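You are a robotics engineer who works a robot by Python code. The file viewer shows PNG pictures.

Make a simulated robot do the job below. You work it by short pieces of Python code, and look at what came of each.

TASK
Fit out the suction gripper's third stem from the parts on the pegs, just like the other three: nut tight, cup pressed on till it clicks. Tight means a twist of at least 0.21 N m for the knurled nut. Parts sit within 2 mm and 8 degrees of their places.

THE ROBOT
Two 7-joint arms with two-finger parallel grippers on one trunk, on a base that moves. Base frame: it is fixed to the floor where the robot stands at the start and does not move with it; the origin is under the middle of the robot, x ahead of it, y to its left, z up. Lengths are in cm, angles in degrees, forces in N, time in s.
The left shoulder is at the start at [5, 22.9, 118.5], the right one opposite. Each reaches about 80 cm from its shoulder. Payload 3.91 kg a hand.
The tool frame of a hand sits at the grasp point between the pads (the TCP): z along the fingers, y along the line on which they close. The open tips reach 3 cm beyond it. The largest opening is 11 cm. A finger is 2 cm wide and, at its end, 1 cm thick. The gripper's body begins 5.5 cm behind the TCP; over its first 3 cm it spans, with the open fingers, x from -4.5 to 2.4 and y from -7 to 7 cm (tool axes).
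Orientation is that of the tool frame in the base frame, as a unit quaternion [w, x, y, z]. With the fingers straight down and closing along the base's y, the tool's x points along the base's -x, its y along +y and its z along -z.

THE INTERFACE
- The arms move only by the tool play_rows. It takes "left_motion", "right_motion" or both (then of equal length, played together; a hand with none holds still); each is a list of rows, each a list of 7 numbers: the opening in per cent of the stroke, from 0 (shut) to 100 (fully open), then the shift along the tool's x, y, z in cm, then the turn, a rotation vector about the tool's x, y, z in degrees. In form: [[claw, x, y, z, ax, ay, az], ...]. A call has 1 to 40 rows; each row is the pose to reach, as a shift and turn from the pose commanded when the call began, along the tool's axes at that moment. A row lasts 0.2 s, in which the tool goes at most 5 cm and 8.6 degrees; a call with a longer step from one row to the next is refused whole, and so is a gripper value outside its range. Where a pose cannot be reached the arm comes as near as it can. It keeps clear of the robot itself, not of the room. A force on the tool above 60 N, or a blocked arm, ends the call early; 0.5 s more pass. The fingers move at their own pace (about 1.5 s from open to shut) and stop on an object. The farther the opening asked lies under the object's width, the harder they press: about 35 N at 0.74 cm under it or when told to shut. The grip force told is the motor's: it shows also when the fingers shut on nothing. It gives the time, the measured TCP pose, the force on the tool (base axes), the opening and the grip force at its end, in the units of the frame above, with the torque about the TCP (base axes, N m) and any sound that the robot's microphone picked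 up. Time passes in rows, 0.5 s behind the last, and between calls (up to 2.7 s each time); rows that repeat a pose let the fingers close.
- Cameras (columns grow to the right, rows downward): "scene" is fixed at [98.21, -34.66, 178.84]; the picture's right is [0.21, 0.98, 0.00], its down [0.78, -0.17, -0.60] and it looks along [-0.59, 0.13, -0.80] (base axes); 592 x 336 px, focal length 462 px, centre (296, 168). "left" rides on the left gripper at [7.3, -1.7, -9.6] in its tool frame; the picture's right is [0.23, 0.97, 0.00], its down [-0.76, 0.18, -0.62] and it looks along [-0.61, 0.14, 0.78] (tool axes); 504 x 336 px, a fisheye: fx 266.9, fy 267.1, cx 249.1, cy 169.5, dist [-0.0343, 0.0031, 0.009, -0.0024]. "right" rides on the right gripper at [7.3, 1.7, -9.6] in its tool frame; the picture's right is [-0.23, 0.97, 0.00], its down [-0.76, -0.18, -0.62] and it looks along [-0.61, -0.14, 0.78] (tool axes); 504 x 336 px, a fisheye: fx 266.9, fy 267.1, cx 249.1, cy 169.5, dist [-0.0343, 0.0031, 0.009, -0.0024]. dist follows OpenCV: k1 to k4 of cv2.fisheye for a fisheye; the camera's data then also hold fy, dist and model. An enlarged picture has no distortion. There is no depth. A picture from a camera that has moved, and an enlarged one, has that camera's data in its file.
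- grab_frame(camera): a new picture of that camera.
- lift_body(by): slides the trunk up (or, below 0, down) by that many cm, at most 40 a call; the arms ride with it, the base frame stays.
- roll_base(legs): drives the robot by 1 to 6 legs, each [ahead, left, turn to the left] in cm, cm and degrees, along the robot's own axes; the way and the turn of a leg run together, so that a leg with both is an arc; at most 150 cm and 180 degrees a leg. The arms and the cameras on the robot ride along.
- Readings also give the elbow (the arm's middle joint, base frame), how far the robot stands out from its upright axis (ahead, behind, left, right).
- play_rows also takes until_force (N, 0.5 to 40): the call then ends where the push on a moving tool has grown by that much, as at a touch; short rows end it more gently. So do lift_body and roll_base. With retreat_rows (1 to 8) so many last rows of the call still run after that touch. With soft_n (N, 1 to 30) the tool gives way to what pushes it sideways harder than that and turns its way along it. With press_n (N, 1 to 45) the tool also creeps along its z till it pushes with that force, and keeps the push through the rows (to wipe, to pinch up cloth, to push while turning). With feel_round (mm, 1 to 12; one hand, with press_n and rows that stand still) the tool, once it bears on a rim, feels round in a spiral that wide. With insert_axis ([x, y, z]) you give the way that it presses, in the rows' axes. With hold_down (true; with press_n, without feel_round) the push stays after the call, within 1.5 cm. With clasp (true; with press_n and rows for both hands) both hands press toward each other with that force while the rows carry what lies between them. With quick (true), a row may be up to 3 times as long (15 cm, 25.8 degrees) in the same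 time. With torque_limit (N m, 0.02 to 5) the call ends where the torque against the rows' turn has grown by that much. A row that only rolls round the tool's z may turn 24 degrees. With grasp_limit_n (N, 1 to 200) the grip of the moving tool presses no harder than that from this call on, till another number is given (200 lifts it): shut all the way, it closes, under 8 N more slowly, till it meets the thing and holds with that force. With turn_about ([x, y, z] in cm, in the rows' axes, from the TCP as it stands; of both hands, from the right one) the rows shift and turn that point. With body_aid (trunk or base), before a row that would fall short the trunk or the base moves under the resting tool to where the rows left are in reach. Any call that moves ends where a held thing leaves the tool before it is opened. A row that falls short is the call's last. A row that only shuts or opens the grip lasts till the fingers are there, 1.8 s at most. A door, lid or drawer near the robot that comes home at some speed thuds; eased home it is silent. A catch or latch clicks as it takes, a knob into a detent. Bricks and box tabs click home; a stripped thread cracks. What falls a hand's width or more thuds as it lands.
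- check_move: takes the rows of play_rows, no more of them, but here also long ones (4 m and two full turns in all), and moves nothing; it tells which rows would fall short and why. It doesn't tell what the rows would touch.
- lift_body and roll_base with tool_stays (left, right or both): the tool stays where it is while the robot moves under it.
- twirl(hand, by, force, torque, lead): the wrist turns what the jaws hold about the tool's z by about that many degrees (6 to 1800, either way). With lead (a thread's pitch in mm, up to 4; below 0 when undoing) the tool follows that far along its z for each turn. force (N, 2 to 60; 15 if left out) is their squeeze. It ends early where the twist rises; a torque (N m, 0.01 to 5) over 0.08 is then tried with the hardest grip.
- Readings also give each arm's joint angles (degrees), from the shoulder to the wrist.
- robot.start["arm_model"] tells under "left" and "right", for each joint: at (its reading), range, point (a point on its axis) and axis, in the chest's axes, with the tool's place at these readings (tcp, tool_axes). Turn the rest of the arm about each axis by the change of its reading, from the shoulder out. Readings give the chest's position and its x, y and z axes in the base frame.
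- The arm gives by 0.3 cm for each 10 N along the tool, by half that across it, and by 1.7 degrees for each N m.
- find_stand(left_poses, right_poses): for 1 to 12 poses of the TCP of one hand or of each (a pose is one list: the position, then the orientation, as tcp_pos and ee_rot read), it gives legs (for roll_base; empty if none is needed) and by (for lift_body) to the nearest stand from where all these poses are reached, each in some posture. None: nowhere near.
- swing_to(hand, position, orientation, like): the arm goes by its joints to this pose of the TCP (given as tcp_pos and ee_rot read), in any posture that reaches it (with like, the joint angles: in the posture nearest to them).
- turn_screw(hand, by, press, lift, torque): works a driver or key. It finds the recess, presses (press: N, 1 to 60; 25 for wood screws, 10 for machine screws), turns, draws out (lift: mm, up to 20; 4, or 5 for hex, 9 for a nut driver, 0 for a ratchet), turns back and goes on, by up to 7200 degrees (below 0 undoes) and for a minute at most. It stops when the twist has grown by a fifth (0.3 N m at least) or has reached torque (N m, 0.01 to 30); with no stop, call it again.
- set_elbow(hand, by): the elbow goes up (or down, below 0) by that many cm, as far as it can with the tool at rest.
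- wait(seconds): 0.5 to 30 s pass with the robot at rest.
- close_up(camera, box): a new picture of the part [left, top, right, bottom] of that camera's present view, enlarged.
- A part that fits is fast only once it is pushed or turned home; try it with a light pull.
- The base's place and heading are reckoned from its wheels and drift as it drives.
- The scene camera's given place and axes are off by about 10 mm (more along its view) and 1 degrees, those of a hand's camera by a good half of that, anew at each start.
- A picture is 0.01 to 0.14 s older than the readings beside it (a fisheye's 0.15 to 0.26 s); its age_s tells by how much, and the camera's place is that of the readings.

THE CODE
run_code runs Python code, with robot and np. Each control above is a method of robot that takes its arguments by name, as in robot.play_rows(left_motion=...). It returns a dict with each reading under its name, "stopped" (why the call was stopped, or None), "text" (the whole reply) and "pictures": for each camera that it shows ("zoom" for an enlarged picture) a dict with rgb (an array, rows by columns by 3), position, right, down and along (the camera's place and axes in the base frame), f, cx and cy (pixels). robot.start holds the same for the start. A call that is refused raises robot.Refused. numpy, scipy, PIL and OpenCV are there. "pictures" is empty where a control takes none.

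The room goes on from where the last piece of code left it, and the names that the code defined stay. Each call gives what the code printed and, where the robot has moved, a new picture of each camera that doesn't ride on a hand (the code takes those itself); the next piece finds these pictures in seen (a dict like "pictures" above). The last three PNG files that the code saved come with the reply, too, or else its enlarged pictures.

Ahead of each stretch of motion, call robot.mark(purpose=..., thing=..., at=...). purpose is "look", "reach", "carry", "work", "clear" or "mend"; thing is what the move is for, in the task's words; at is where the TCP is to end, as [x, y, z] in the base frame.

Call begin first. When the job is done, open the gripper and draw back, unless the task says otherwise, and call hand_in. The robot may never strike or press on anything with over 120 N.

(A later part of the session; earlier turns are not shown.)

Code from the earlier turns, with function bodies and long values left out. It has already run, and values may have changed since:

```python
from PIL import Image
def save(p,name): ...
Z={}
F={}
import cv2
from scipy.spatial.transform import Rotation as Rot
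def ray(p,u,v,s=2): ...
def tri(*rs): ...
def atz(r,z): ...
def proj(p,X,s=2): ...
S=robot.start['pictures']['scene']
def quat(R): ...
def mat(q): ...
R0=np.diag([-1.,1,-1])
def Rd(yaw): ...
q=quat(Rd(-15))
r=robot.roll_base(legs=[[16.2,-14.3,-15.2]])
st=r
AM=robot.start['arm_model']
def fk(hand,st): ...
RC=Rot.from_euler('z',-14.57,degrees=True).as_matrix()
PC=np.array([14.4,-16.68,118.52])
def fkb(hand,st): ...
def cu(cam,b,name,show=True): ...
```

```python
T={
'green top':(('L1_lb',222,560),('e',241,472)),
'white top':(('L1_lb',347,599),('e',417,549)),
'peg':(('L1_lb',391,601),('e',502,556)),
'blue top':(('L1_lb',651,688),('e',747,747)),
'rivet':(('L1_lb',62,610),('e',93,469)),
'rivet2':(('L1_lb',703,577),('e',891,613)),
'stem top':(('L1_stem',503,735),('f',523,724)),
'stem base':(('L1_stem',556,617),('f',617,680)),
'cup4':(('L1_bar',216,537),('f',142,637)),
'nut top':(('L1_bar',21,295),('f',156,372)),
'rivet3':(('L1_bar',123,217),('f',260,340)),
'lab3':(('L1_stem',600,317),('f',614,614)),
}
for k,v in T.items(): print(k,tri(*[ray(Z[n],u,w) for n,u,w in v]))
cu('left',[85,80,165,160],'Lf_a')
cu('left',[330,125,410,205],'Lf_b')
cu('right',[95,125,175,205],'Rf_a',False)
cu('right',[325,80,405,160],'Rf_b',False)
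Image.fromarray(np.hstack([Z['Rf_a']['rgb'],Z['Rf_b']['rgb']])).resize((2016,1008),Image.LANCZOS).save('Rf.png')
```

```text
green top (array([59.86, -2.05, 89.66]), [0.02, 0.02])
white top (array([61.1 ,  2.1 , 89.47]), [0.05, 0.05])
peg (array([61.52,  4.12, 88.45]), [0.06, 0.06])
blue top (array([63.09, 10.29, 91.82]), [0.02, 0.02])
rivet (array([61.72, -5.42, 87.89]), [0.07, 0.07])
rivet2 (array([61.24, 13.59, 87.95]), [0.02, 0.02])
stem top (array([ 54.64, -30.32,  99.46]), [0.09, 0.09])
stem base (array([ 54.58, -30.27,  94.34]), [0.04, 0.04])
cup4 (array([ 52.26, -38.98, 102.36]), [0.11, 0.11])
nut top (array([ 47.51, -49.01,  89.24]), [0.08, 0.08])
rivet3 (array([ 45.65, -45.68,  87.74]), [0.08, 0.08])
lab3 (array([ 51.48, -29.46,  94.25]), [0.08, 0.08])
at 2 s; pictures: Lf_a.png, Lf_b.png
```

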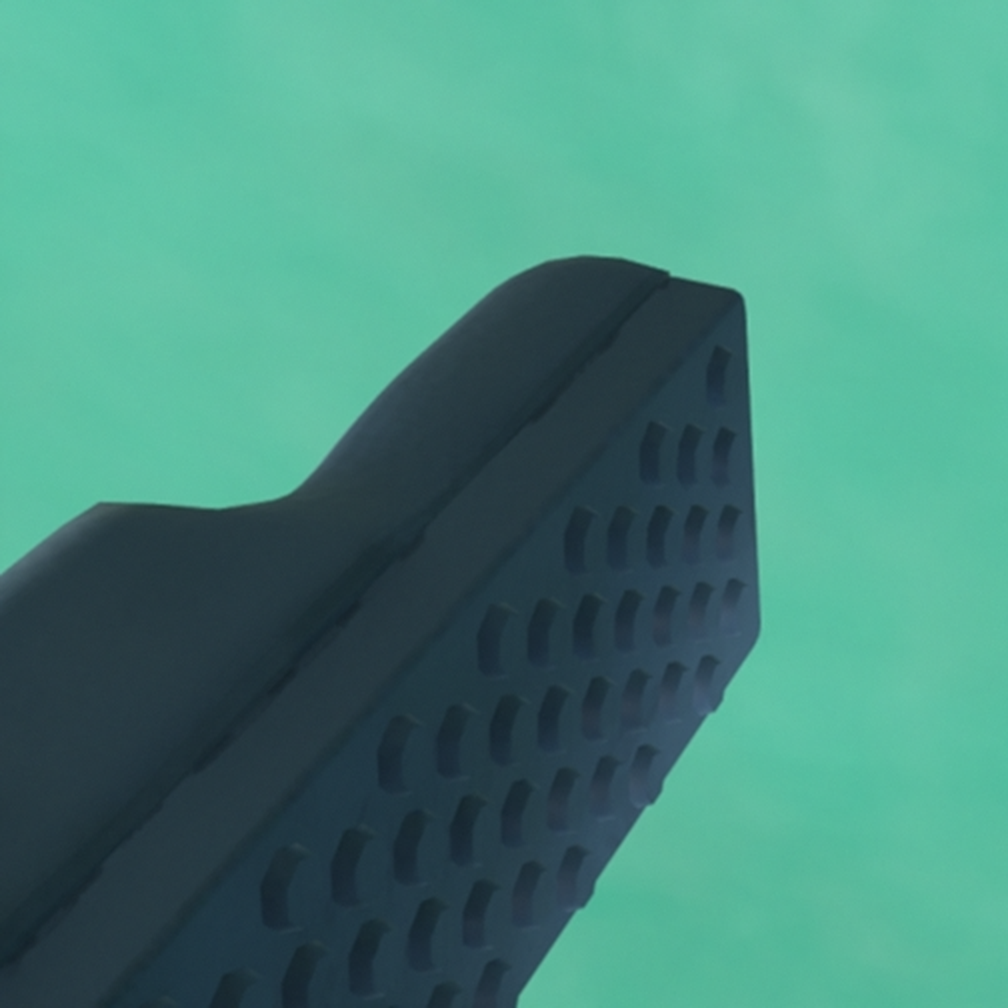

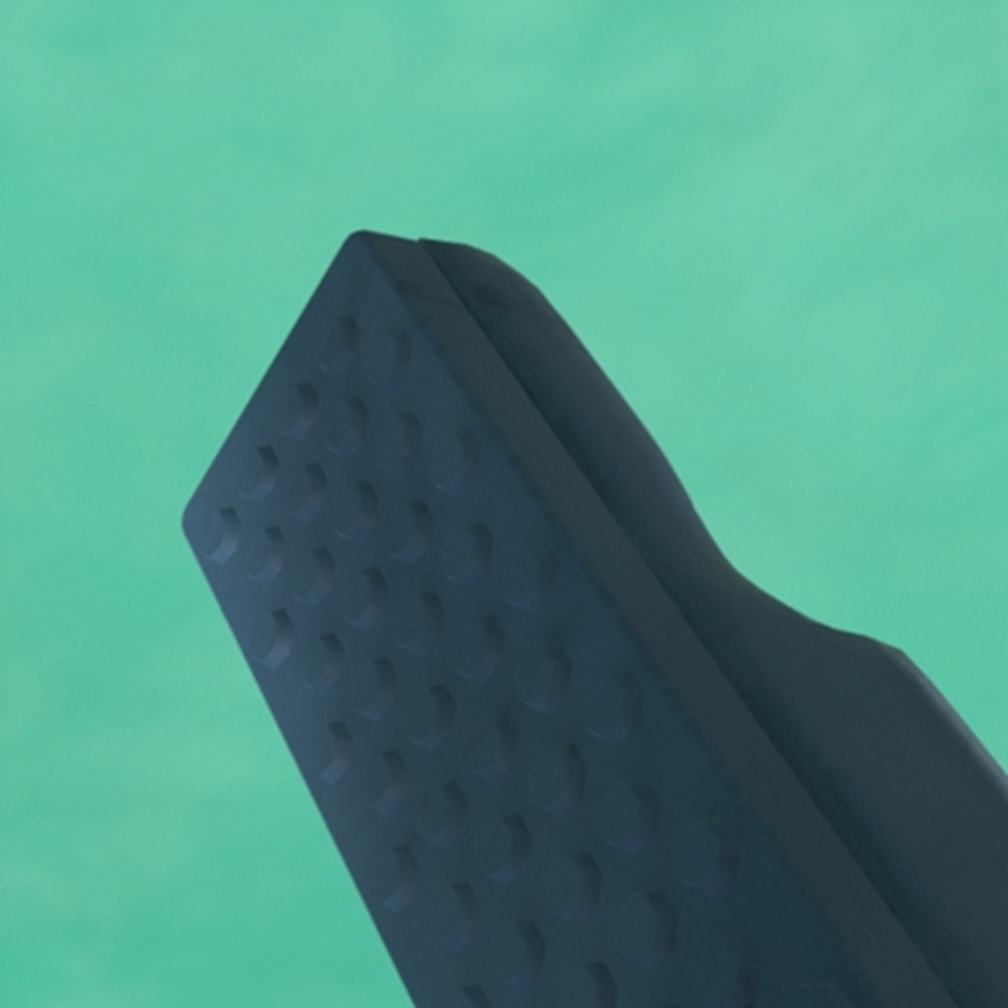

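View /workdir/runs/start0/Rf.png

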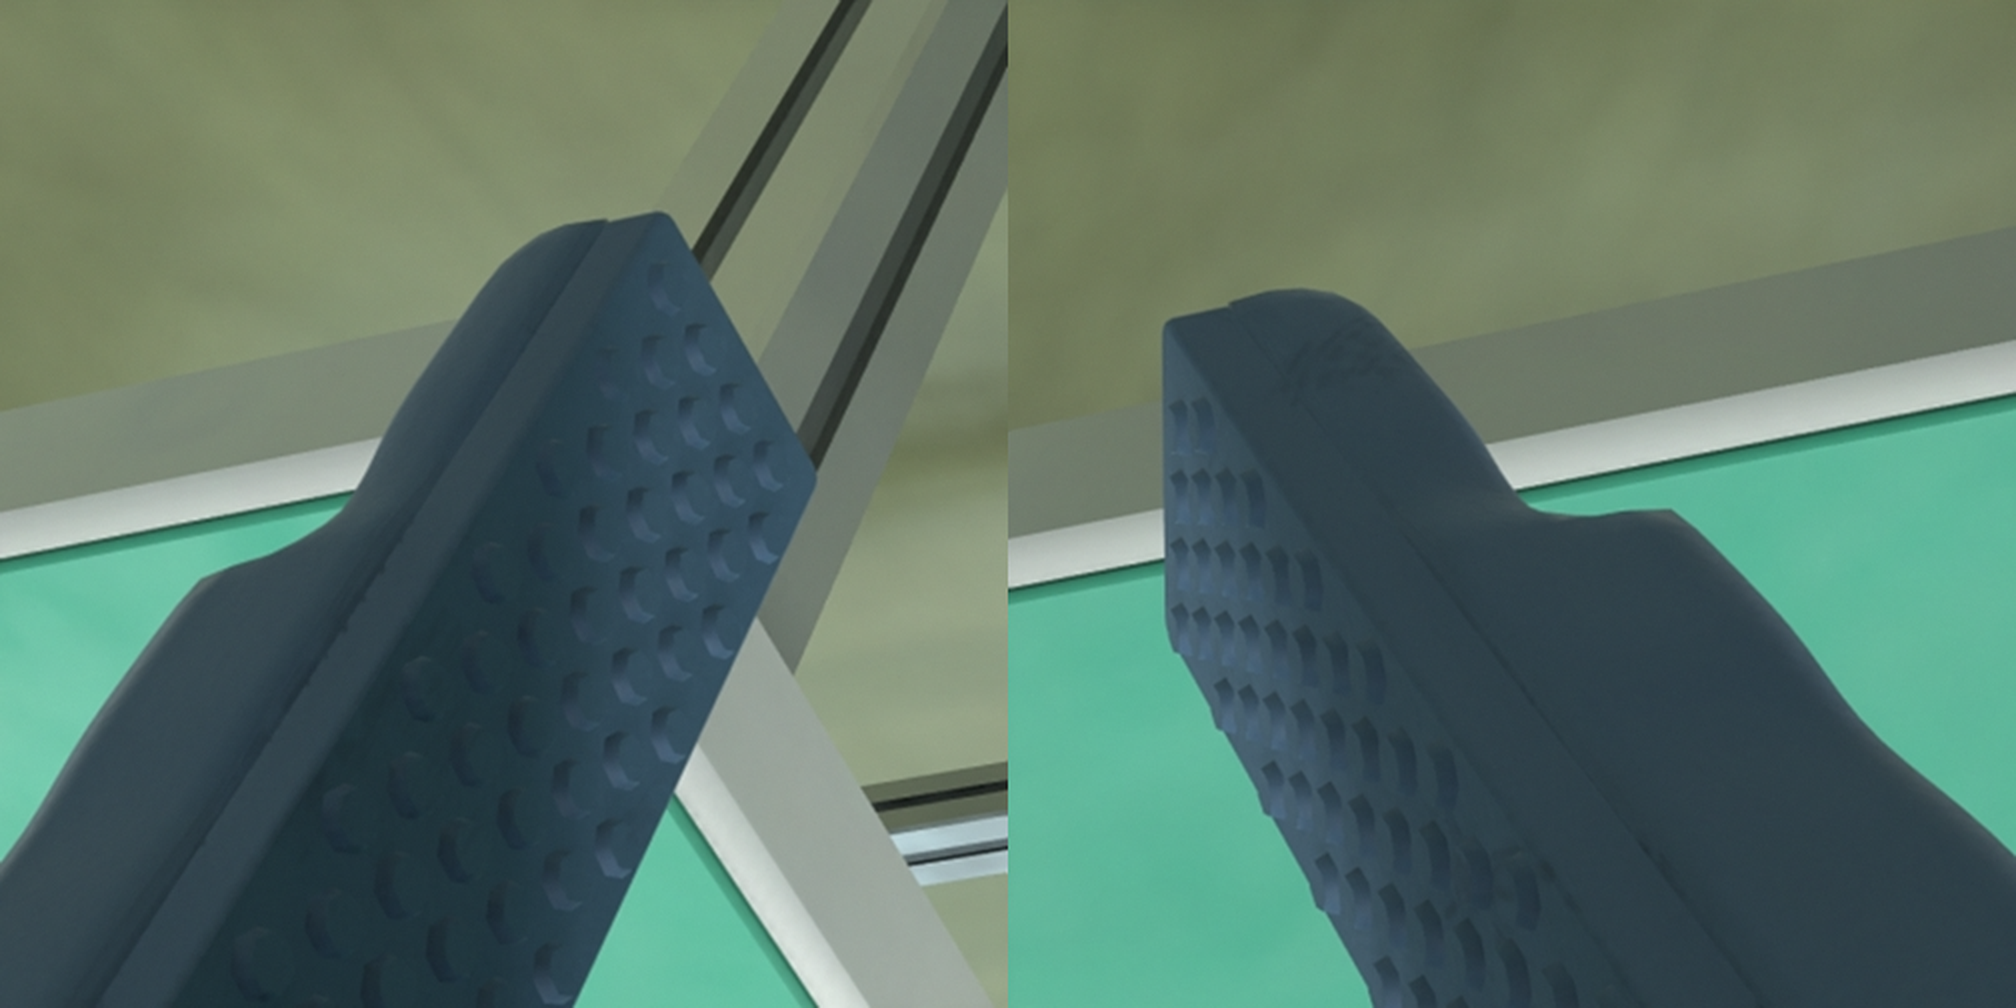

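```python
from scipy.optimize import least_squares
np.set_printoptions(precision=3,suppress=True)
def nomcam(h):
    s=1 if h=='left' else -1
    al=np.array([-0.6080,0.1420*s,0.7811]); al/=np.linalg.norm(al)
    ri=np.array([al[1],-al[0],0]); ri/=np.linalg.norm(ri)
    dn=np.cross(al,ri)
    return np.array([7.3,-1.7*s,-9.6]),np.stack([ri,dn,al],1)
for h in ['left','right']:
    p=F[h]; _,R=fkb(h,st); print(R.T@np.stack([p['right'],p['down'],p['along']],1)); print(nomcam(h)[1])
def camtool(h,c):
    t,R=nomcam(h); return t+c[:3], Rot.from_rotvec(np.radians(c[3:6])).as_matrix()@R
def nuv(n,u,v):
    p=Z[n]; return np.array([(u/2-p['cx'])/p['f'],(v/2-p['cy'])/p['f']])
def pr(t,R,X):
    d=(np.array(X)-t)@R; return d[...,:2]/d[...,2:3]
# finger obs: (pic,u,v,sx,sy,kind)
FO={'left':[('Lf_a',745,291,1,-1,'c'),('Lf_a',761,636,-1,-1,'c'),('Lf_a',545,951,-1,-1,'l'),('Lf_b',353,227,1,1,'c'),('Lf_b',179,520,-1,1,'c'),('Lf_b',413,1005,-1,1,'l')],
'right':[('Rf_a',666,208,1,-1,'c'),('Rf_a',819,477,-1,-1,'c'),('Rf_a',574,1005,-1,-1,'l'),('Rf_b',155,320,1,1,'c'),('Rf_b',157,628,-1,1,'c'),('Rf_b',352,962,-1,1,'l')]}
def fres(h,c,w,yy):
    t,R=camtool(h,c); out=[]
    for n,u,v,sx,sy,k in FO[h]:
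        o=nuv(n,u,v); a=pr(t,R,[sx*w,sy*yy,3])
        if k=='c': out+=list((a-o)/0.001)
        else:
            b=pr(t,R,[sx*w,sy*yy,0]); d=(b-a)/np.linalg.norm(b-a); out.append((d[0]*(o-a)[1]-d[1]*(o-a)[0])/0.001)
    return out
def f(x):
    return np.r_[fres('left',x[:6],x[12],x[13]),fres('right',x[6:12],x[12],x[13]),x[:3]/0.4,x[3:6]/0.5,x[6:9]/0.4,x[9:12]/0.5,(x[12]-1)/0.1,(x[13]-5.53)/0.04]
s=least_squares(f,np.r_[np.zeros(12),1,5.5]); print(s.x,s.fun)
print(np.sqrt(np.diag(np.linalg.inv(s.jac.T@s.jac))))
CAL={'left':s.x[:6].copy(),'right':s.x[6:12].copy()}
```

```text
[[ 0.227 -0.763 -0.606]
 [ 0.974  0.177  0.142]
 [-0.001 -0.622  0.783]]
[[ 0.227 -0.761 -0.608]
 [ 0.974  0.178  0.142]
 [ 0.    -0.624  0.781]]
[[-0.228 -0.763 -0.605]
 [ 0.974 -0.179 -0.141]
 [-0.001 -0.622  0.783]]
[[-0.227 -0.761 -0.608]
 [ 0.974 -0.178 -0.142]
 [ 0.    -0.624  0.781]]
[-0.995  0.069  1.452  0.035 -0.098  0.346 -0.234  0.376 -0.191 -0.228
  0.121 -0.221  0.968  5.569] [-0.126  0.161  0.192 -0.37   0.097 -0.161 -0.043 -0.194  0.267  0.169
  0.138 -0.033 -0.264  0.043  0.16   0.076 -0.235  0.204  0.014 -0.294
 -2.486  0.173  3.63   0.071 -0.195  0.692 -0.586  0.939 -0.476 -0.456
  0.242 -0.442 -0.325  0.966]
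[0.058 0.058 0.083 0.19  0.223 0.139 0.067 0.063 0.096 0.188 0.231 0.142
 0.008 0.038]
at 2 s; pictures: none, as the robot has not moved
```

```python
def toolpose_from_pic(p,h):
    t,R=nomcam(h); Rw=np.stack([p['right'],p['down'],p['along']],1); U,_,V=np.linalg.svd(Rw); Rt=U@V@R.T
    return np.array(p['position'])-Rt@t,Rt
for n in 'ef': Z[n]['cam']='left'; Z[n]['tp']=(np.array([41.66,1.23,120.6]),np.array(AM['left']['tool_axes']).T)
Z['g']['cam']='right'; Z['g']['tp']=(np.array([18.93,-56.16,100.06]),np.array(AM['right']['tool_axes']).T)
def campose(n):
    p=Z[n]; h=p['cam']
    P,Rt=p['tp'] if 'tp' in p else fkb(h,p['st'])
    t,R=camtool(h,CAL[h]); return P+Rt@t,Rt@R
def cray(n,u,v):
    o,R=campose(n); d=R@np.r_[nuv(n,u,v),1]; return o,d/np.linalg.norm(d)
def cproj(n,X):
    o,R=campose(n); p=Z[n]; return (pr(o,R,X)*p['f']+[p['cx'],p['cy']])*2
for k,v in T.items(): print(k,tri(*[cray(n,u,w) for n,u,w in v]))
print(tri(cray('e',747,747),cray('g',890,57)))
print(tri(cray('e',241,472),cray('g',675,26)))
```

```text
green top (array([61.2 , -2.36, 87.88]), [0.0, 0.0])
white top (array([62.49,  1.83, 87.67]), [0.01, 0.01])
peg (array([62.93,  3.88, 86.63]), [0.03, 0.03])
blue top (array([64.55, 10.12, 90.03]), [0.03, 0.03])
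rivet (array([63.05, -5.78, 86.13]), [0.05, 0.05])
rivet2 (array([62.73, 13.48, 86.06]), [0.03, 0.03])
stem top (array([ 55.65, -30.8 ,  97.94]), [0.13, 0.13])
stem base (array([ 55.62, -30.77,  92.75]), [0.07, 0.07])
cup4 (array([ 53.18, -39.47, 100.88]), [0.16, 0.16])
nut top (array([ 48.41, -49.66,  87.53]), [0.15, 0.15])
rivet3 (array([ 46.55, -46.3 ,  86.  ]), [0.15, 0.15])
lab3 (array([ 52.51, -29.94,  92.63]), [0.12, 0.12])
(array([64.36, 10.11, 90.21]), [0.08, 0.08])
(array([61.01, -2.32, 88.09]), [0.06, 0.06])
at 2 s; pictures: none, as the robot has not moved
```

```python
from scipy.ndimage import map_coordinates,gaussian_filter
from PIL import ImageDraw
def circ(C,r,a): return np.array(C,float)+r*np.stack([np.cos(a),np.sin(a),0*a],-1)
def fitc(n,C,r,k=6,arc=None,it=3,fixr=False):
    """horizontal circle at fixed z; arc in degrees (base), list of ranges"""
    im=gaussian_filter(Z[n]['rgb'].astype(float),(0.8,0.8,0)); C=np.array(C,float)
    a=np.radians(np.concatenate([np.arange(x,y,3.) for x,y in (arc or [(0,360)])]))
    for i in range(it):
        P=cproj(n,circ(C,r,a))/2; Q=cproj(n,circ(C,r,a+0.01))/2; t=Q-P; t/=np.linalg.norm(t,axis=1)[:,None]; N=np.stack([t[:,1],-t[:,0]],1)
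        s=np.arange(-k,k+.01,0.25); G=P[:,None]+N[:,None]*s[None,:,None]
        V=np.stack([map_coordinates(im[...,c],[G[...,1]-.5,G[...,0]-.5],order=3,mode='nearest') for c in range(3)],-1)
        g=np.linalg.norm(np.gradient(V,axis=1),axis=2); j=g.argmax(1); E=G[np.arange(len(a)),j]
        W=np.array([atz(cray(n,*(e*2)),C[2]) for e in E])
        so=least_squares(lambda x:np.linalg.norm(W[:,:2]-x[:2],axis=1)-(r if fixr else x[2]),[C[0],C[1],r],loss='cauchy',f_scale=0.01)
        C[:2]=so.x[:2]; r=r if fixr else so.x[2]; k=max(2,k/2)
    return C,round(r,3),round(float(np.median(abs(so.fun))),4)
def fitp(n,u,v,z,r,**k): return fitc(n,atz(cray(n,u,v),z),r,**k)
def overlay(n,cs,name=None):
    im=Image.fromarray(Z[n]['rgb']).resize((Z[n]['rgb'].shape[1]*2,Z[n]['rgb'].shape[0]*2),Image.LANCZOS); d=ImageDraw.Draw(im)
    for c in cs:
        for q in cproj(n,circ(c[0],c[1],np.radians(np.arange(0,360,6.)))): d.ellipse([q[0]-1,q[1]-1,q[0]+1,q[1]+1],fill=(255,0,255))
    im.save((name or n+'_o')+'.png')
cs=[fitp('e',417,549,87.67,0.43,k=3),fitp('e',417,549,87.67,0.65,k=3),fitp('e',420,515,86.2,1.55),fitp('e',241,472,87.88,1.15,k=3),fitp('e',241,472,87.88,0.75,k=3),fitp('e',747,747,90.03,1.7)]
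for c in cs: print(c)
overlay('e',cs)
def path(hand,wps,R1=None,op=None,n=None,step=3.5,op0=None,P0=None):
    """Bezier through control points, eased; returns rows"""
    p0,Rs=fkb(hand,st) if P0 is None else P0
    pts=[p0]+[np.array(w,float) for w in wps]
    def bez(t):
        q=pts
        while len(q)>1: q=[(1-t)*a+t*b for a,b in zip(q,q[1:])]
        return q[0]
    tt=np.linspace(0,1,200); B=np.array([bez(t) for t in tt]); L=np.r_[0,np.cumsum(np.linalg.norm(np.diff(B,axis=0),axis=1))]
    rv=np.zeros(3) if R1 is None else Rot.from_matrix(Rs.T@R1).as_rotvec(degrees=True)
    if n is None: n=int(max(2,np.ceil(L[-1]*1.5/step),np.ceil(np.linalg.norm(rv)*1.5/8)))
    rows=[]
    for i in range(1,n+1):
        u=i/n; e=3*u*u-2*u**3; P=np.array([np.interp(e*L[-1],L,B[:,j]) for j in range(3)])
        rows.append([float(op if op0 is None else op0+(op-op0)*min(1,u*1.3))]+[float(x) for x in Rs.T@(P-p0)]+[float(x) for x in rv*e])
    return rows
RD=Rd(-14.55)
lrows=path('left',[[61,-3,118],[62.5,1.8,108],[62.5,1.83,97]],RD,30,n=14,op0=100)
rrows=path('right',[[35,-67,103],[45.2,-62,101],[45.2,-62,97]],RD,38,n=14,op0=100)
print(robot.check_move(left_motion=lrows,right_motion=rrows)['text'])
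```

```text
(array([62.521,  1.834, 87.67 ]), np.float64(0.526), 0.0)
(array([62.523,  1.834, 87.67 ]), np.float64(0.524), 0.0)
(array([62.565,  1.83 , 86.2  ]), np.float64(1.807), 0.0004)
(array([61.252, -2.357, 87.88 ]), np.float64(1.304), 0.0001)
(array([61.254, -2.356, 87.88 ]), np.float64(0.844), 0.0001)
(array([64.658, 10.149, 90.03 ]), np.float64(1.995), 0.0006)
every row is in reach
at 2 s; pictures: scene, e_o.png
```

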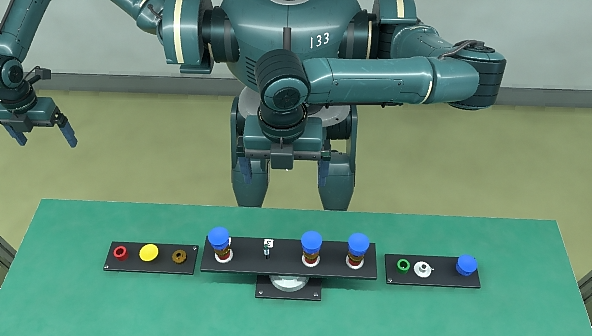

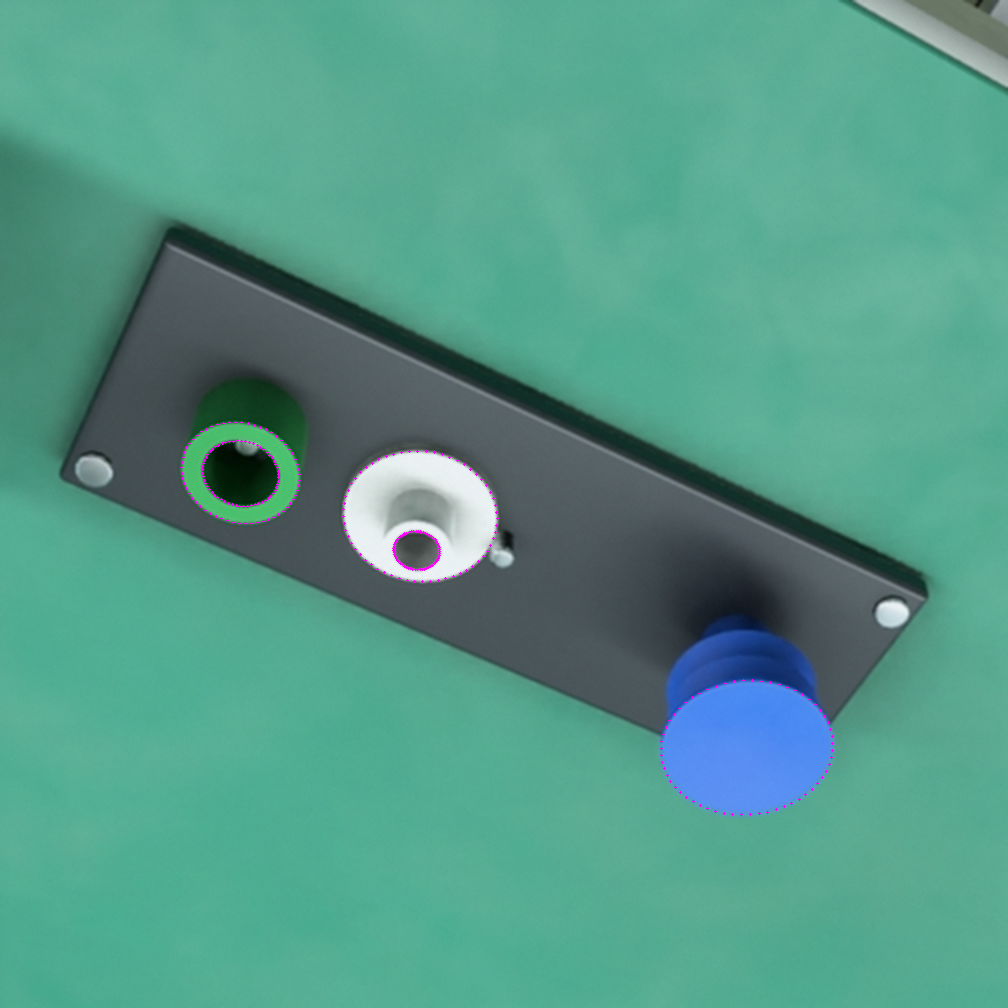

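```python
def go(**k):
    global st
    st=robot.play_rows(**k); rep(k)
def rep(k=None):
    print('t',st['clock'],'stopped',st['stopped'],'chest',st['chest position'],st['trunk travel left (down, up)'])
    for h in ['left','right']:
        if k is None or h+'_motion' in k:
            P,R=fkb(h,st); print(h,'tcp',st[h+'_tcp_pos'],'fk',P,'zax',R[:,2],'F',st[h+'_ft_force'],'M',st[h+'_moment'],'w',st[h+'_gripper_width'],'g',st[h+'_grip_force'],'q',st[h+'_joint angles'])
    known=set(robot.start.keys())
    for kk in st:
        if kk not in known: print(kk,':',st[kk])
def fpx(h,X):
    P,Rt=fkb(h,st); t,R=camtool(h,CAL[h]); d=(np.array(X,float)-(P+Rt@t))@(Rt@R); p=F[h]
    K=np.array([[p['f'],0,p['cx']],[0,p['fy'],p['cy']],[0,0,1]])
    return cv2.fisheye.projectPoints(d.reshape(1,1,3),np.zeros(3),np.zeros(3),K,np.array(p['dist']))[0][0,0]
def look(h,X,name,half=40,show=True):
    u,v=fpx(h,X); return cu(h,[max(0,u-half),max(0,v-half),min(504,u+half),min(336,v+half)],name,show)
lrows=path('left',[[61,-3,118],[62.5,1.8,106],[62.5,1.83,94.5]],RD,28,n=14,op0=100)
rrows=path('right',[[35,-67,103],[45.2,-62,100],[45.2,-62,95]],RD,38,n=14,op0=100)
robot.mark(purpose='reach',thing='white flanged bush (left hand) and red sleeve (right hand)',at=[62.5,1.83,94.5])
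go(left_motion=lrows,right_motion=rrows)
look('left',[62.5,1.8,87],'L2_w',55)
look('right',[45.2,-62,87],'R2_r',55)
look('left',[64.6,10.1,89],'L2_b',55)
look('left',[61.2,-2.3,87.8],'L2_g',40,False)
look('right',[48.4,-49.7,87],'R2_n',40,False)
```

```text
t 5.4 stopped None chest [14.33, -16.7, 118.58] [-40.5, 9.8]
left tcp [62.53, 1.69, 94.23] fk [62.466  1.777 94.28 ] zax [ 0.001 -0.003 -1.   ] F [0.6, 0.4, 0.1] M [0.0, -0.01, 0.02] w 3.13 g 0.1 q [91.3, 64.6, -101.4, 110.9, -93.1, 80.1, -133.5]
right tcp [45.18, -62.16, 94.96] fk [ 45.257 -62.124  95.009] zax [-0.003 -0.004 -1.   ] F [0.3, -0.4, -0.9] M [0.01, 0.01, -0.02] w 4.22 g 0.0 q [48.2, 68.3, -47.9, 108.4, 77.0, -96.9, 34.1]
left joints allow a turn about the tool's z of : [40.0, -300.0]
right joints allow a turn about the tool's z of : [140.0, -200.0]
at 5 s; pictures: scene, L2_w.png, R2_r.png, L2_b.png
```

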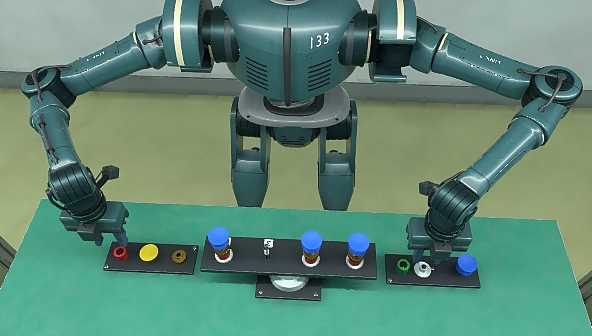

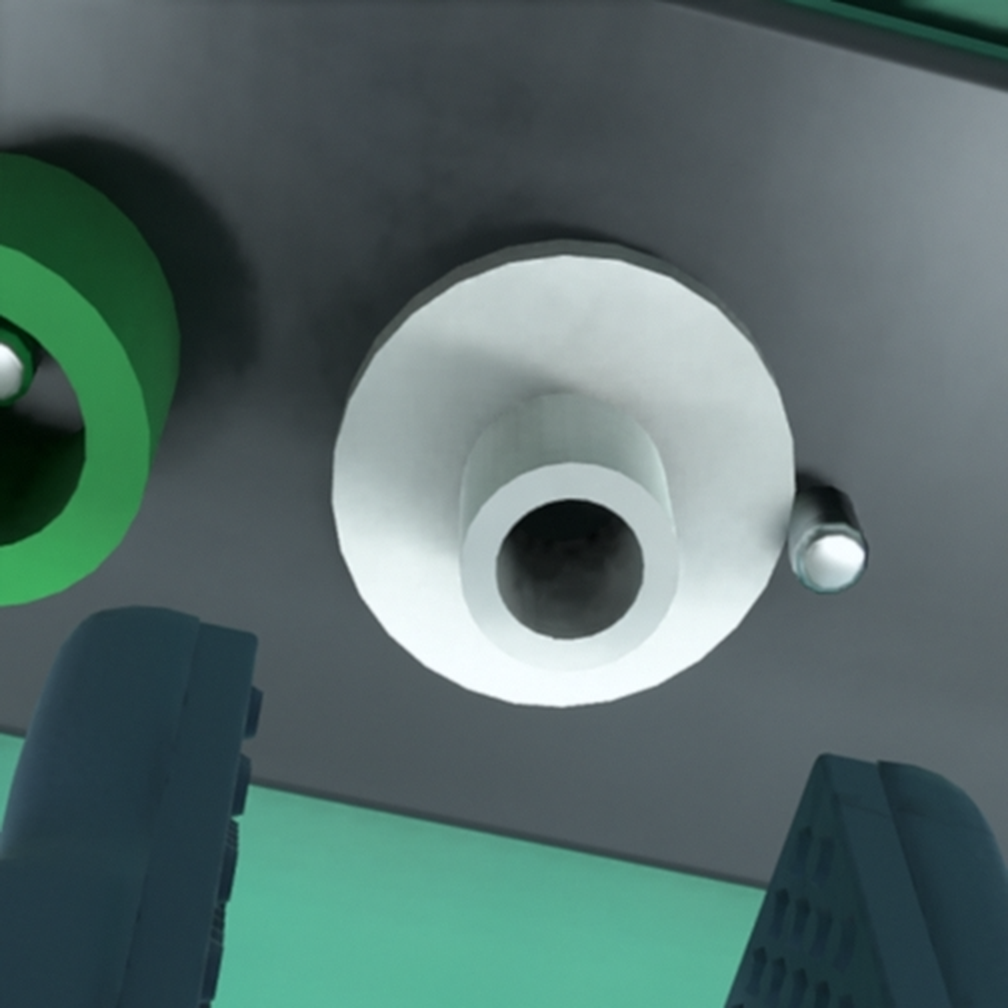

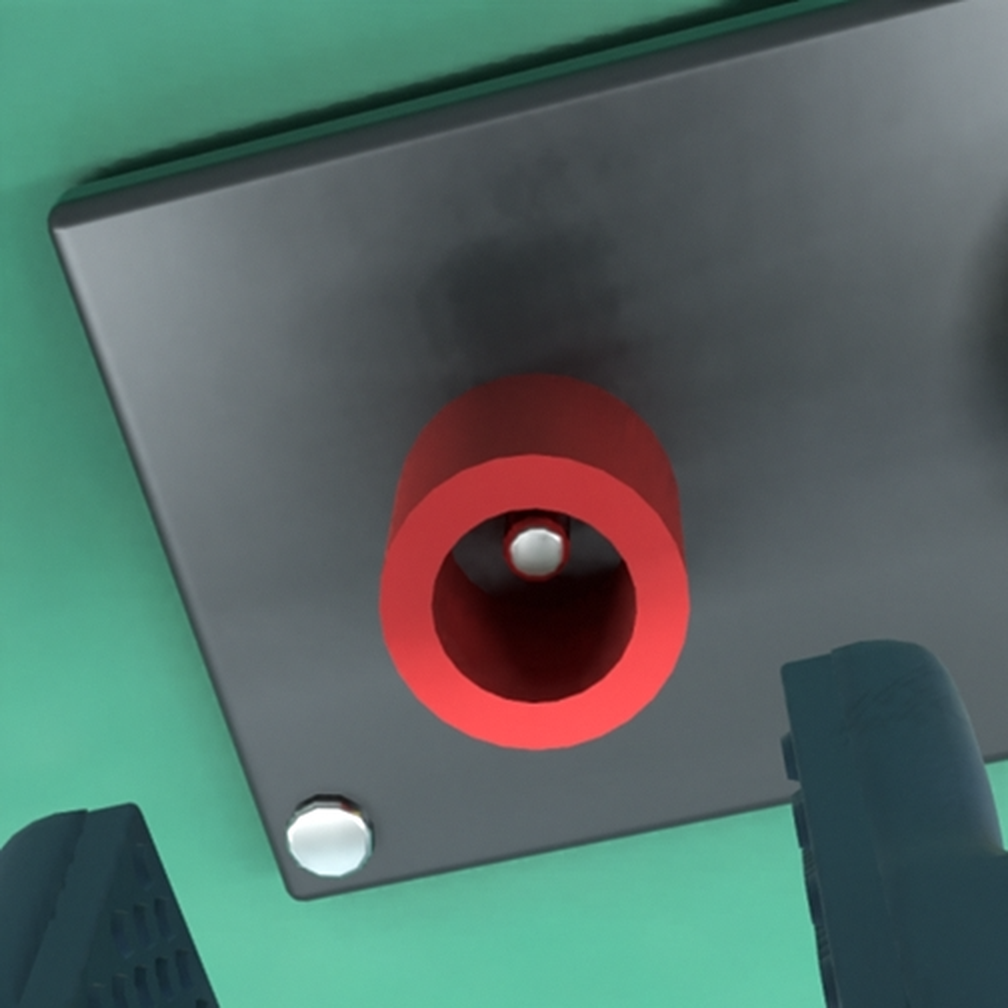

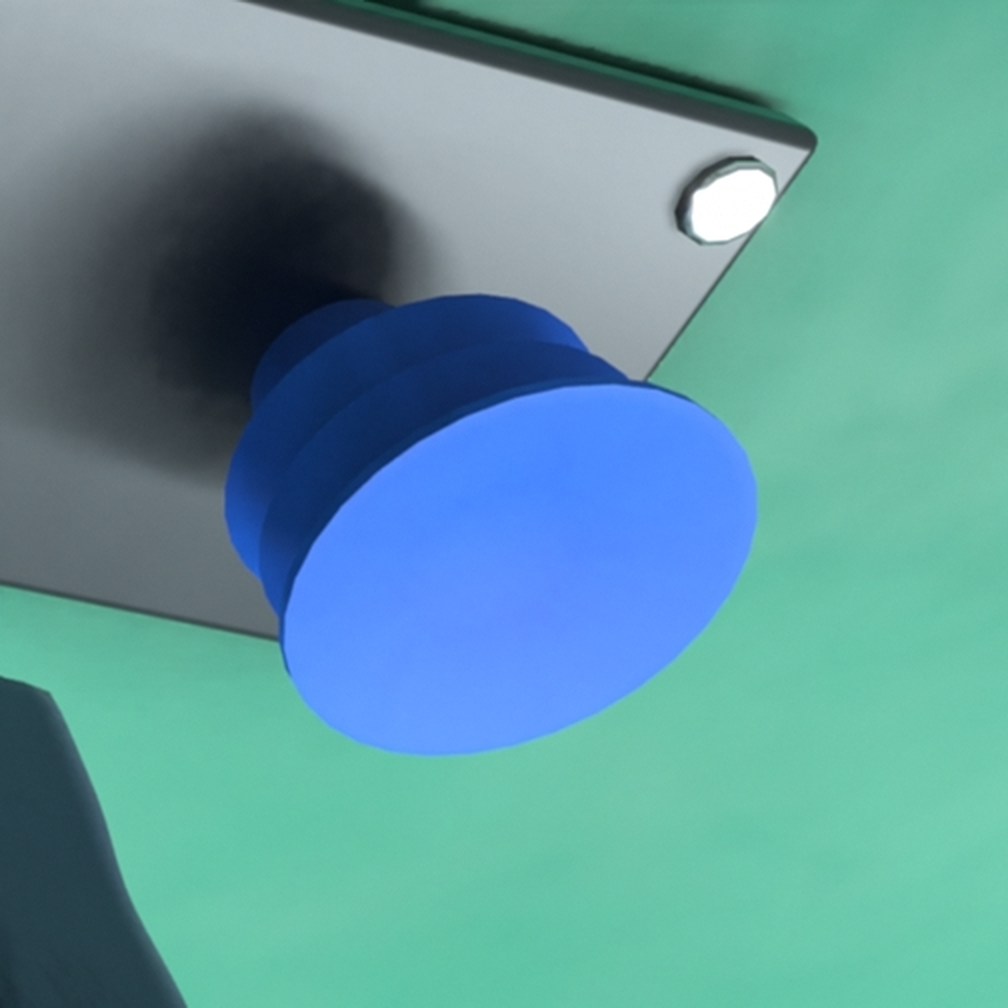

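```python
def cr(n,c):
    o,_=campose(n); d=c[0]-o; return o,d/np.linalg.norm(d)
def byr(n,c,r):
    o,_=campose(n); return o+(c[0]-o)*r/c[1]
w2=fitp('L2_w',570,568,87.67,0.53); f2=fitp('L2_w',563,481,86.2,1.8,k=8); b2=fitp('L2_b',510,560,90.03,2,k=12); g2=fitc('L2_g',[61.25,-2.36,87.88],0.85,k=15)
w1=fitp('L1_lb',347,599,87.67,0.53,k=3); f1=fitp('L1_lb',322,582,86.2,1.8); b1=fitp('L1_lb',651,688,90.03,2); g1=fitp('L1_lb',222,560,87.88,0.85,k=3)
for a,b,n in [(w1,w2,'L2_w'),(f1,f2,'L2_w'),(b1,b2,'L2_b'),(g1,g2,'L2_g')]:
    print(a,b,tri(cr('L1_lb',a),cr(n,b)))
print(byr('L2_w',f2,1.8),byr('L2_b',b2,2.0))
r2=fitp('R2_r',534,602,87.88,1.3); r2i=fitp('R2_r',534,605,87.88,0.85,k=3); print(r2,r2i,byr('R2_r',r2,1.3))
wo=fitc('L2_w',w2[0],0.77,k=3); print(wo)
overlay('L2_w',[w2,f2,wo]); overlay('R2_r',[r2,r2i,(r2[0]-[0,0,2],1.3)]); overlay('R2_n',[])
```

```text
(array([62.523,  1.862, 87.67 ]), np.float64(0.522), 0.0) (array([62.387,  2.292, 87.67 ]), np.float64(0.532), 0.0002) (array([62.73,  2.32, 86.97]), [0.03, 0.03])
(array([62.542,  1.9  , 86.2  ]), np.float64(1.798), 0.0007) (array([62.419,  2.288, 86.2  ]), np.float64(1.786), 0.0036) (array([62.72,  2.31, 85.55]), [0.04, 0.04])
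(array([64.615, 10.127, 90.03 ]), np.float64(1.99), 0.0005) (array([64.417, 10.486, 90.03 ]), np.float64(1.957), 0.0038) (array([65.1 , 11.18, 88.97]), [0.05, 0.05])
(array([61.276, -2.32 , 87.88 ]), np.float64(0.837), 0.0002) (array([61.203, -2.25 , 87.88 ]), np.float64(0.905), 0.0231) (array([61.27, -2.28, 87.79]), [0.03, 0.03])
[62.47   2.292 86.073] [64.603 10.676 89.758]
(array([ 45.367, -61.896,  87.88 ]), np.float64(1.293), 0.0001) (array([ 45.365, -61.896,  87.88 ]), np.float64(0.853), 0.0002) [ 45.401 -61.916  87.788]
(array([62.385,  2.291, 87.67 ]), np.float64(0.79), 0.0002)
at 5 s; pictures: L2_w_o.png, R2_r_o.png, R2_n_o.png
```

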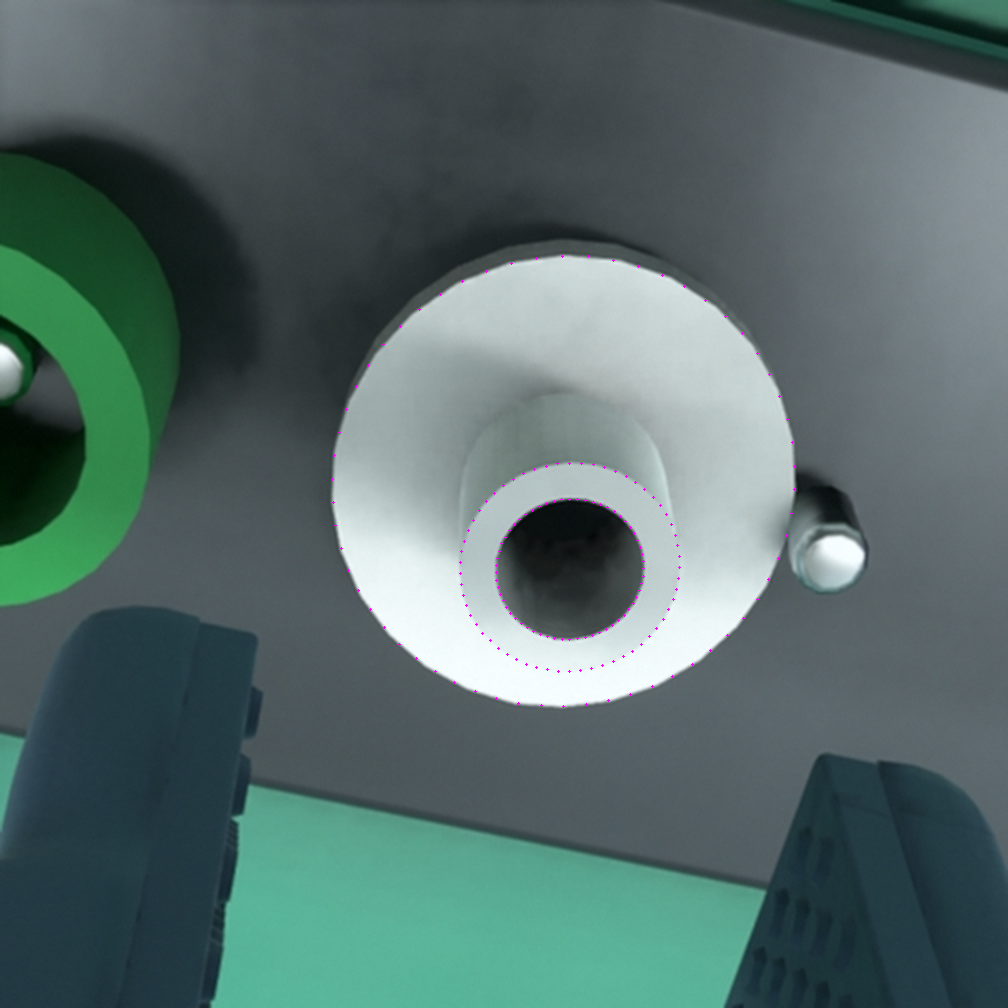

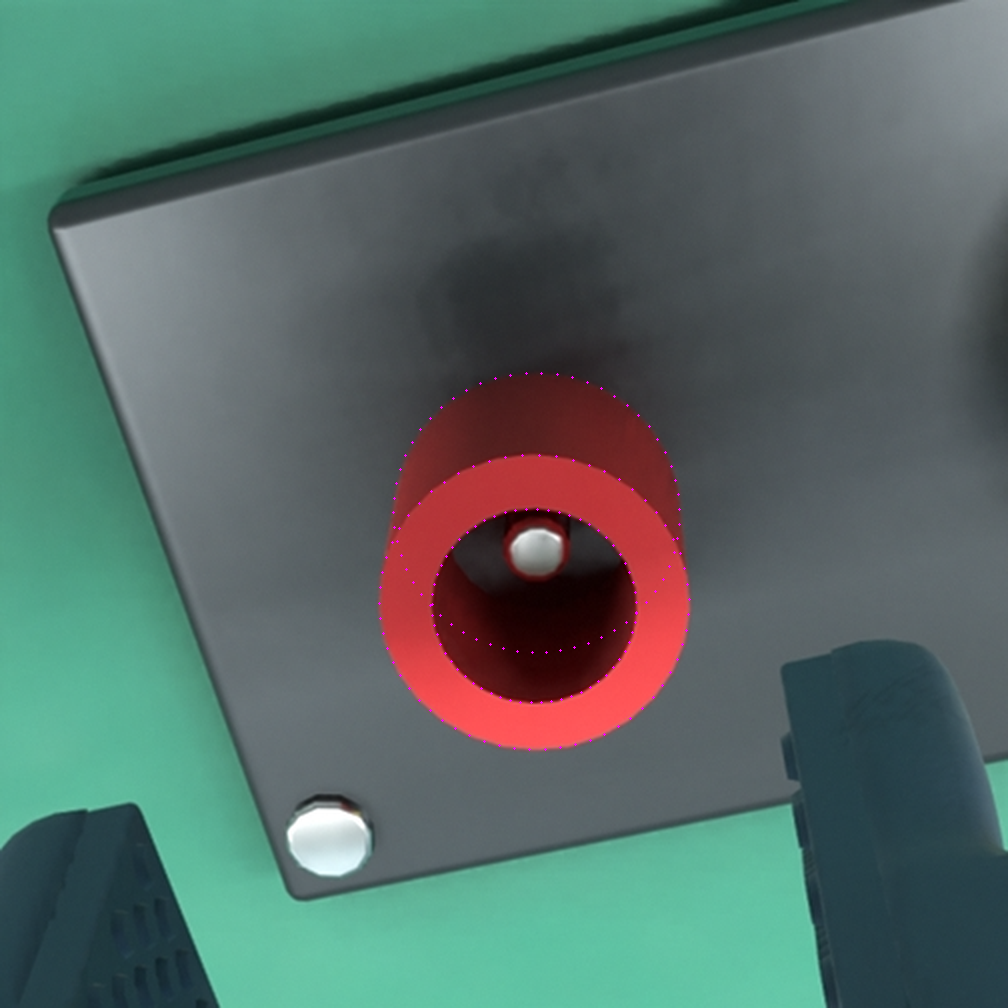

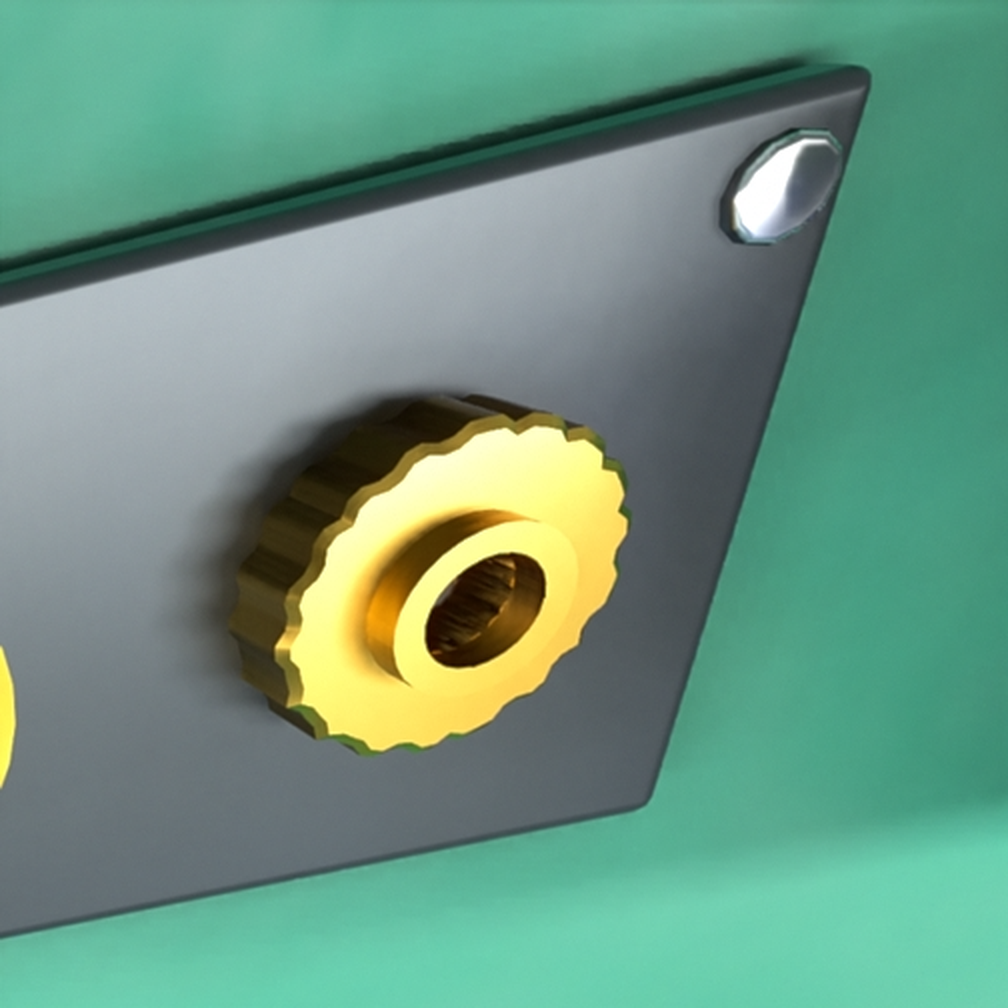

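```python
FO2={'left':[('L2_w',259.5,632,1,-1,3.13),('L2_w',822,752.5,1,1,3.13)],'right':[('R2_r',136,802,1,-1,4.22),('R2_r',779,663,1,1,4.22)]}
def fres2(h,c,w,yy,dw):
    t,R=camtool(h,c); out=[]
    for n,u,v,sx,sy,W in FO2[h]:
        out+=list((pr(t,R,[sx*w,sy*(yy-5.5+(W+dw)/2),3])-nuv(n,u,v))/0.001)
    return out
def f2_(x): return np.r_[f(x[:14]),fres2('left',x[:6],x[12],x[13],x[14]),fres2('right',x[6:12],x[12],x[13],x[15]),x[14:]/0.03]
s=least_squares(f2_,np.r_[CAL['left'],CAL['right'],1,5.5,0,0]); print(s.x,s.fun[-10:])
CAL={'left':s.x[:6].copy(),'right':s.x[6:12].copy()}
f2=fitp('L2_w',563,481,86.07,1.8,k=8); C=byr('L2_w',f2,1.795); print(f2,C)
for z in (87.4,87.5,87.6): print(fitp('L2_w',570,568,z,0.53))
for z in (86.4,86.6): print(atz(cray('L2_w',833,556),z))
print(fitp('L2_w',822,522,85.78,0.3,k=3,arc=[(120,210)],fixr=True))
r2=fitp('R2_r',534,602,87.8,1.3);print(r2,byr('R2_r',r2,1.297))
```

```text
[-0.987 -0.008  1.465 -0.186 -0.161  0.16  -0.224  0.425 -0.183 -0.112
  0.072 -0.106  0.967  5.574  0.003 -0.   ] [-0.867  0.332 -0.818 -0.56   0.562 -0.771  0.664 -0.043  0.086 -0.007]
(array([62.478,  2.297, 86.07 ]), np.float64(1.801), 0.0036) [62.456  2.295 86.124]
(array([62.509,  2.301, 87.4  ]), np.float64(0.542), 0.0002)
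(array([62.465,  2.297, 87.5  ]), np.float64(0.538), 0.0)
(array([62.421,  2.293, 87.6  ]), np.float64(0.535), 0.0002)
[62.882  4.388 86.4  ]
[62.795  4.355 86.6  ]
(array([62.861,  4.347, 85.78 ]), 0.3, 0.0034)
(array([ 45.398, -61.914,  87.8  ]), np.float64(1.299), 0.0003) [ 45.388 -61.908  87.826]
at 5 s; pictures: none, as the robot has not moved
```

```python
robot.mark(purpose='reach',thing='white flanged bush',at=[62.46,2.3,89.68])
rows=path('left',[[62.46,2.3,92.5],[62.46,2.3,89.68]],RD,28,n=6)
go(left_motion=rows,until_force=5)
look('left',[62.46,2.3,87],'L3_w',55)
f3=fitc('L3_w',[62.46,2.3,87.52],0.535,k=15); print(f3)
```

```text
t 7.9 stopped None chest [14.34, -16.69, 118.58] [-40.5, 9.8]
left tcp [62.39, 2.4, 89.67] fk [62.468  2.417 89.739] zax [ 0.     0.005 -1.   ] F [-0.4, 0.2, -0.4] M [0.03, -0.03, 0.01] w 3.13 g 0.0 q [86.0, 63.9, -103.4, 108.8, -97.5, 74.8, -133.8]
left joints allow a turn about the tool's z of : [30.0, -300.0]
(array([62.551,  2.288, 87.52 ]), np.float64(0.542), 0.0)
at 8 s; pictures: scene, L3_w.png
```

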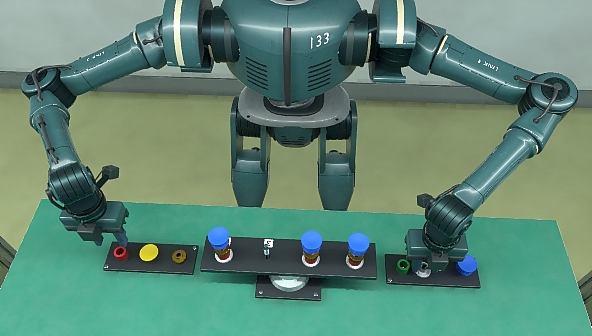

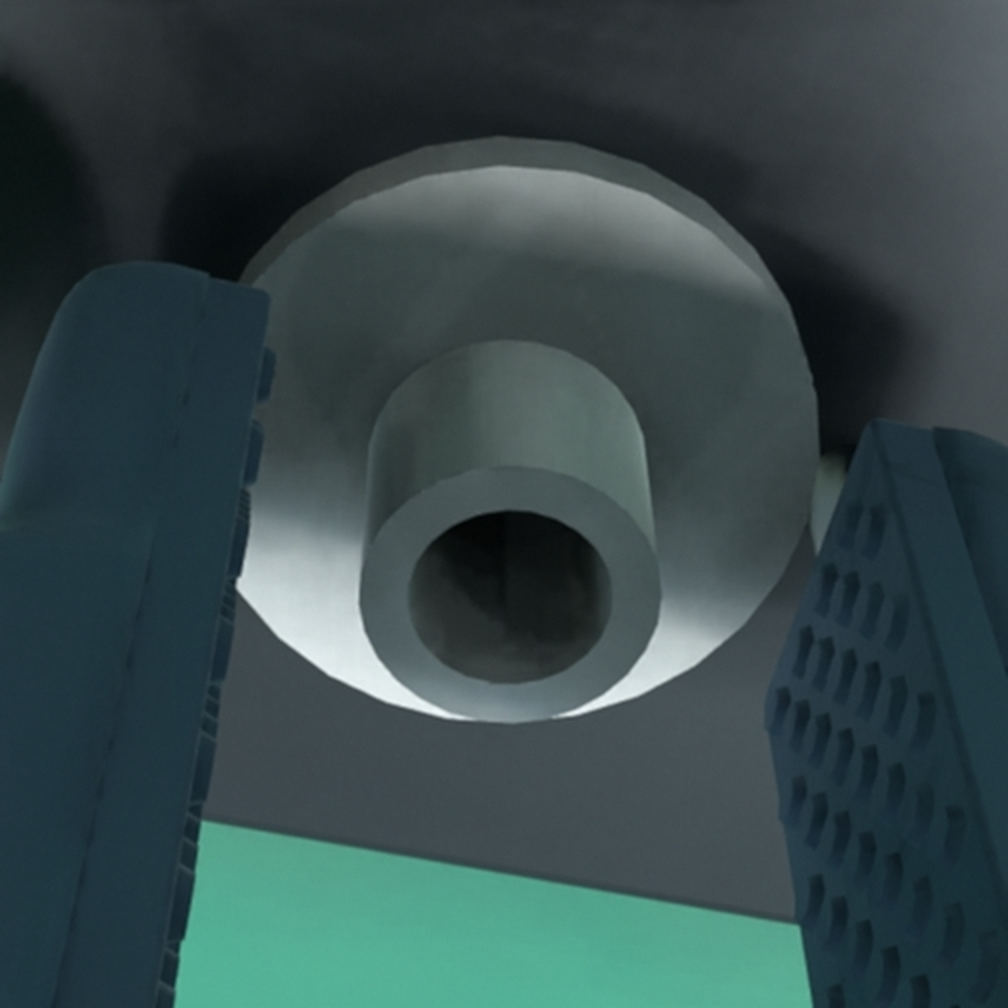

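```python
go(left_motion=[[0,0,0,0,0,0,0]],grasp_limit_n=25)
look('left',[62.46,2.3,87],'L4_w',55,False)
if 1.2<st['left_gripper_width']<1.8:
    robot.mark(purpose='carry',thing='white flanged bush',at=[55.65,-30.75,108.3])
    rows=path('left',[[62.46,2.4,104],[62.3,2,113],[57.5,-24,111],[55.65,-30.75,108.3]],RD,0,n=17)
    go(left_motion=rows)
    look('left',[55.65,-30.75,97],'L5_s',40)
    look('left',[55.65,-30.75,105.5],'L5_w',55)
    look('left',[53.2,-39.5,100.5],'L5_c4',60,False)
    look('left',[58.0,-22.5,100.5],'L5_c2',60)
```

```text
t 8.8 stopped None chest [14.33, -16.72, 118.58] [-40.5, 9.8]
left tcp [62.51, 2.17, 89.66] fk [62.384  2.388 89.745] zax [-0.002  0.002 -1.   ] F [-0.1, -2.2, 0.0] M [-0.1, 0.04, -0.02] w 1.53 g 22.3 q [86.0, 64.0, -103.4, 108.9, -97.3, 74.7, -133.9]
left_mean force : [-0.63, -1.15, -0.04]
right_mean force : [-0.14, -0.25, -0.12]
left joints allow a turn about the tool's z of : [30.0, -300.0]
t 12.7 stopped None chest [14.33, -16.7, 118.6] [-40.5, 9.8]
left tcp [55.63, -30.75, 108.22] fk [ 55.687 -30.758 108.259] zax [-0.001  0.004 -1.   ] F [-1.4, 1.2, -0.3] M [-0.01, -0.02, -0.03] w 1.52 g 22.3 q [103.9, 8.5, -91.4, 85.8, -76.3, 91.9, -102.7]
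left joints allow a turn about the tool's z of : [70.0, -310.0]
at 13 s; pictures: scene, L5_s.png, L5_w.png, L5_c2.png
```

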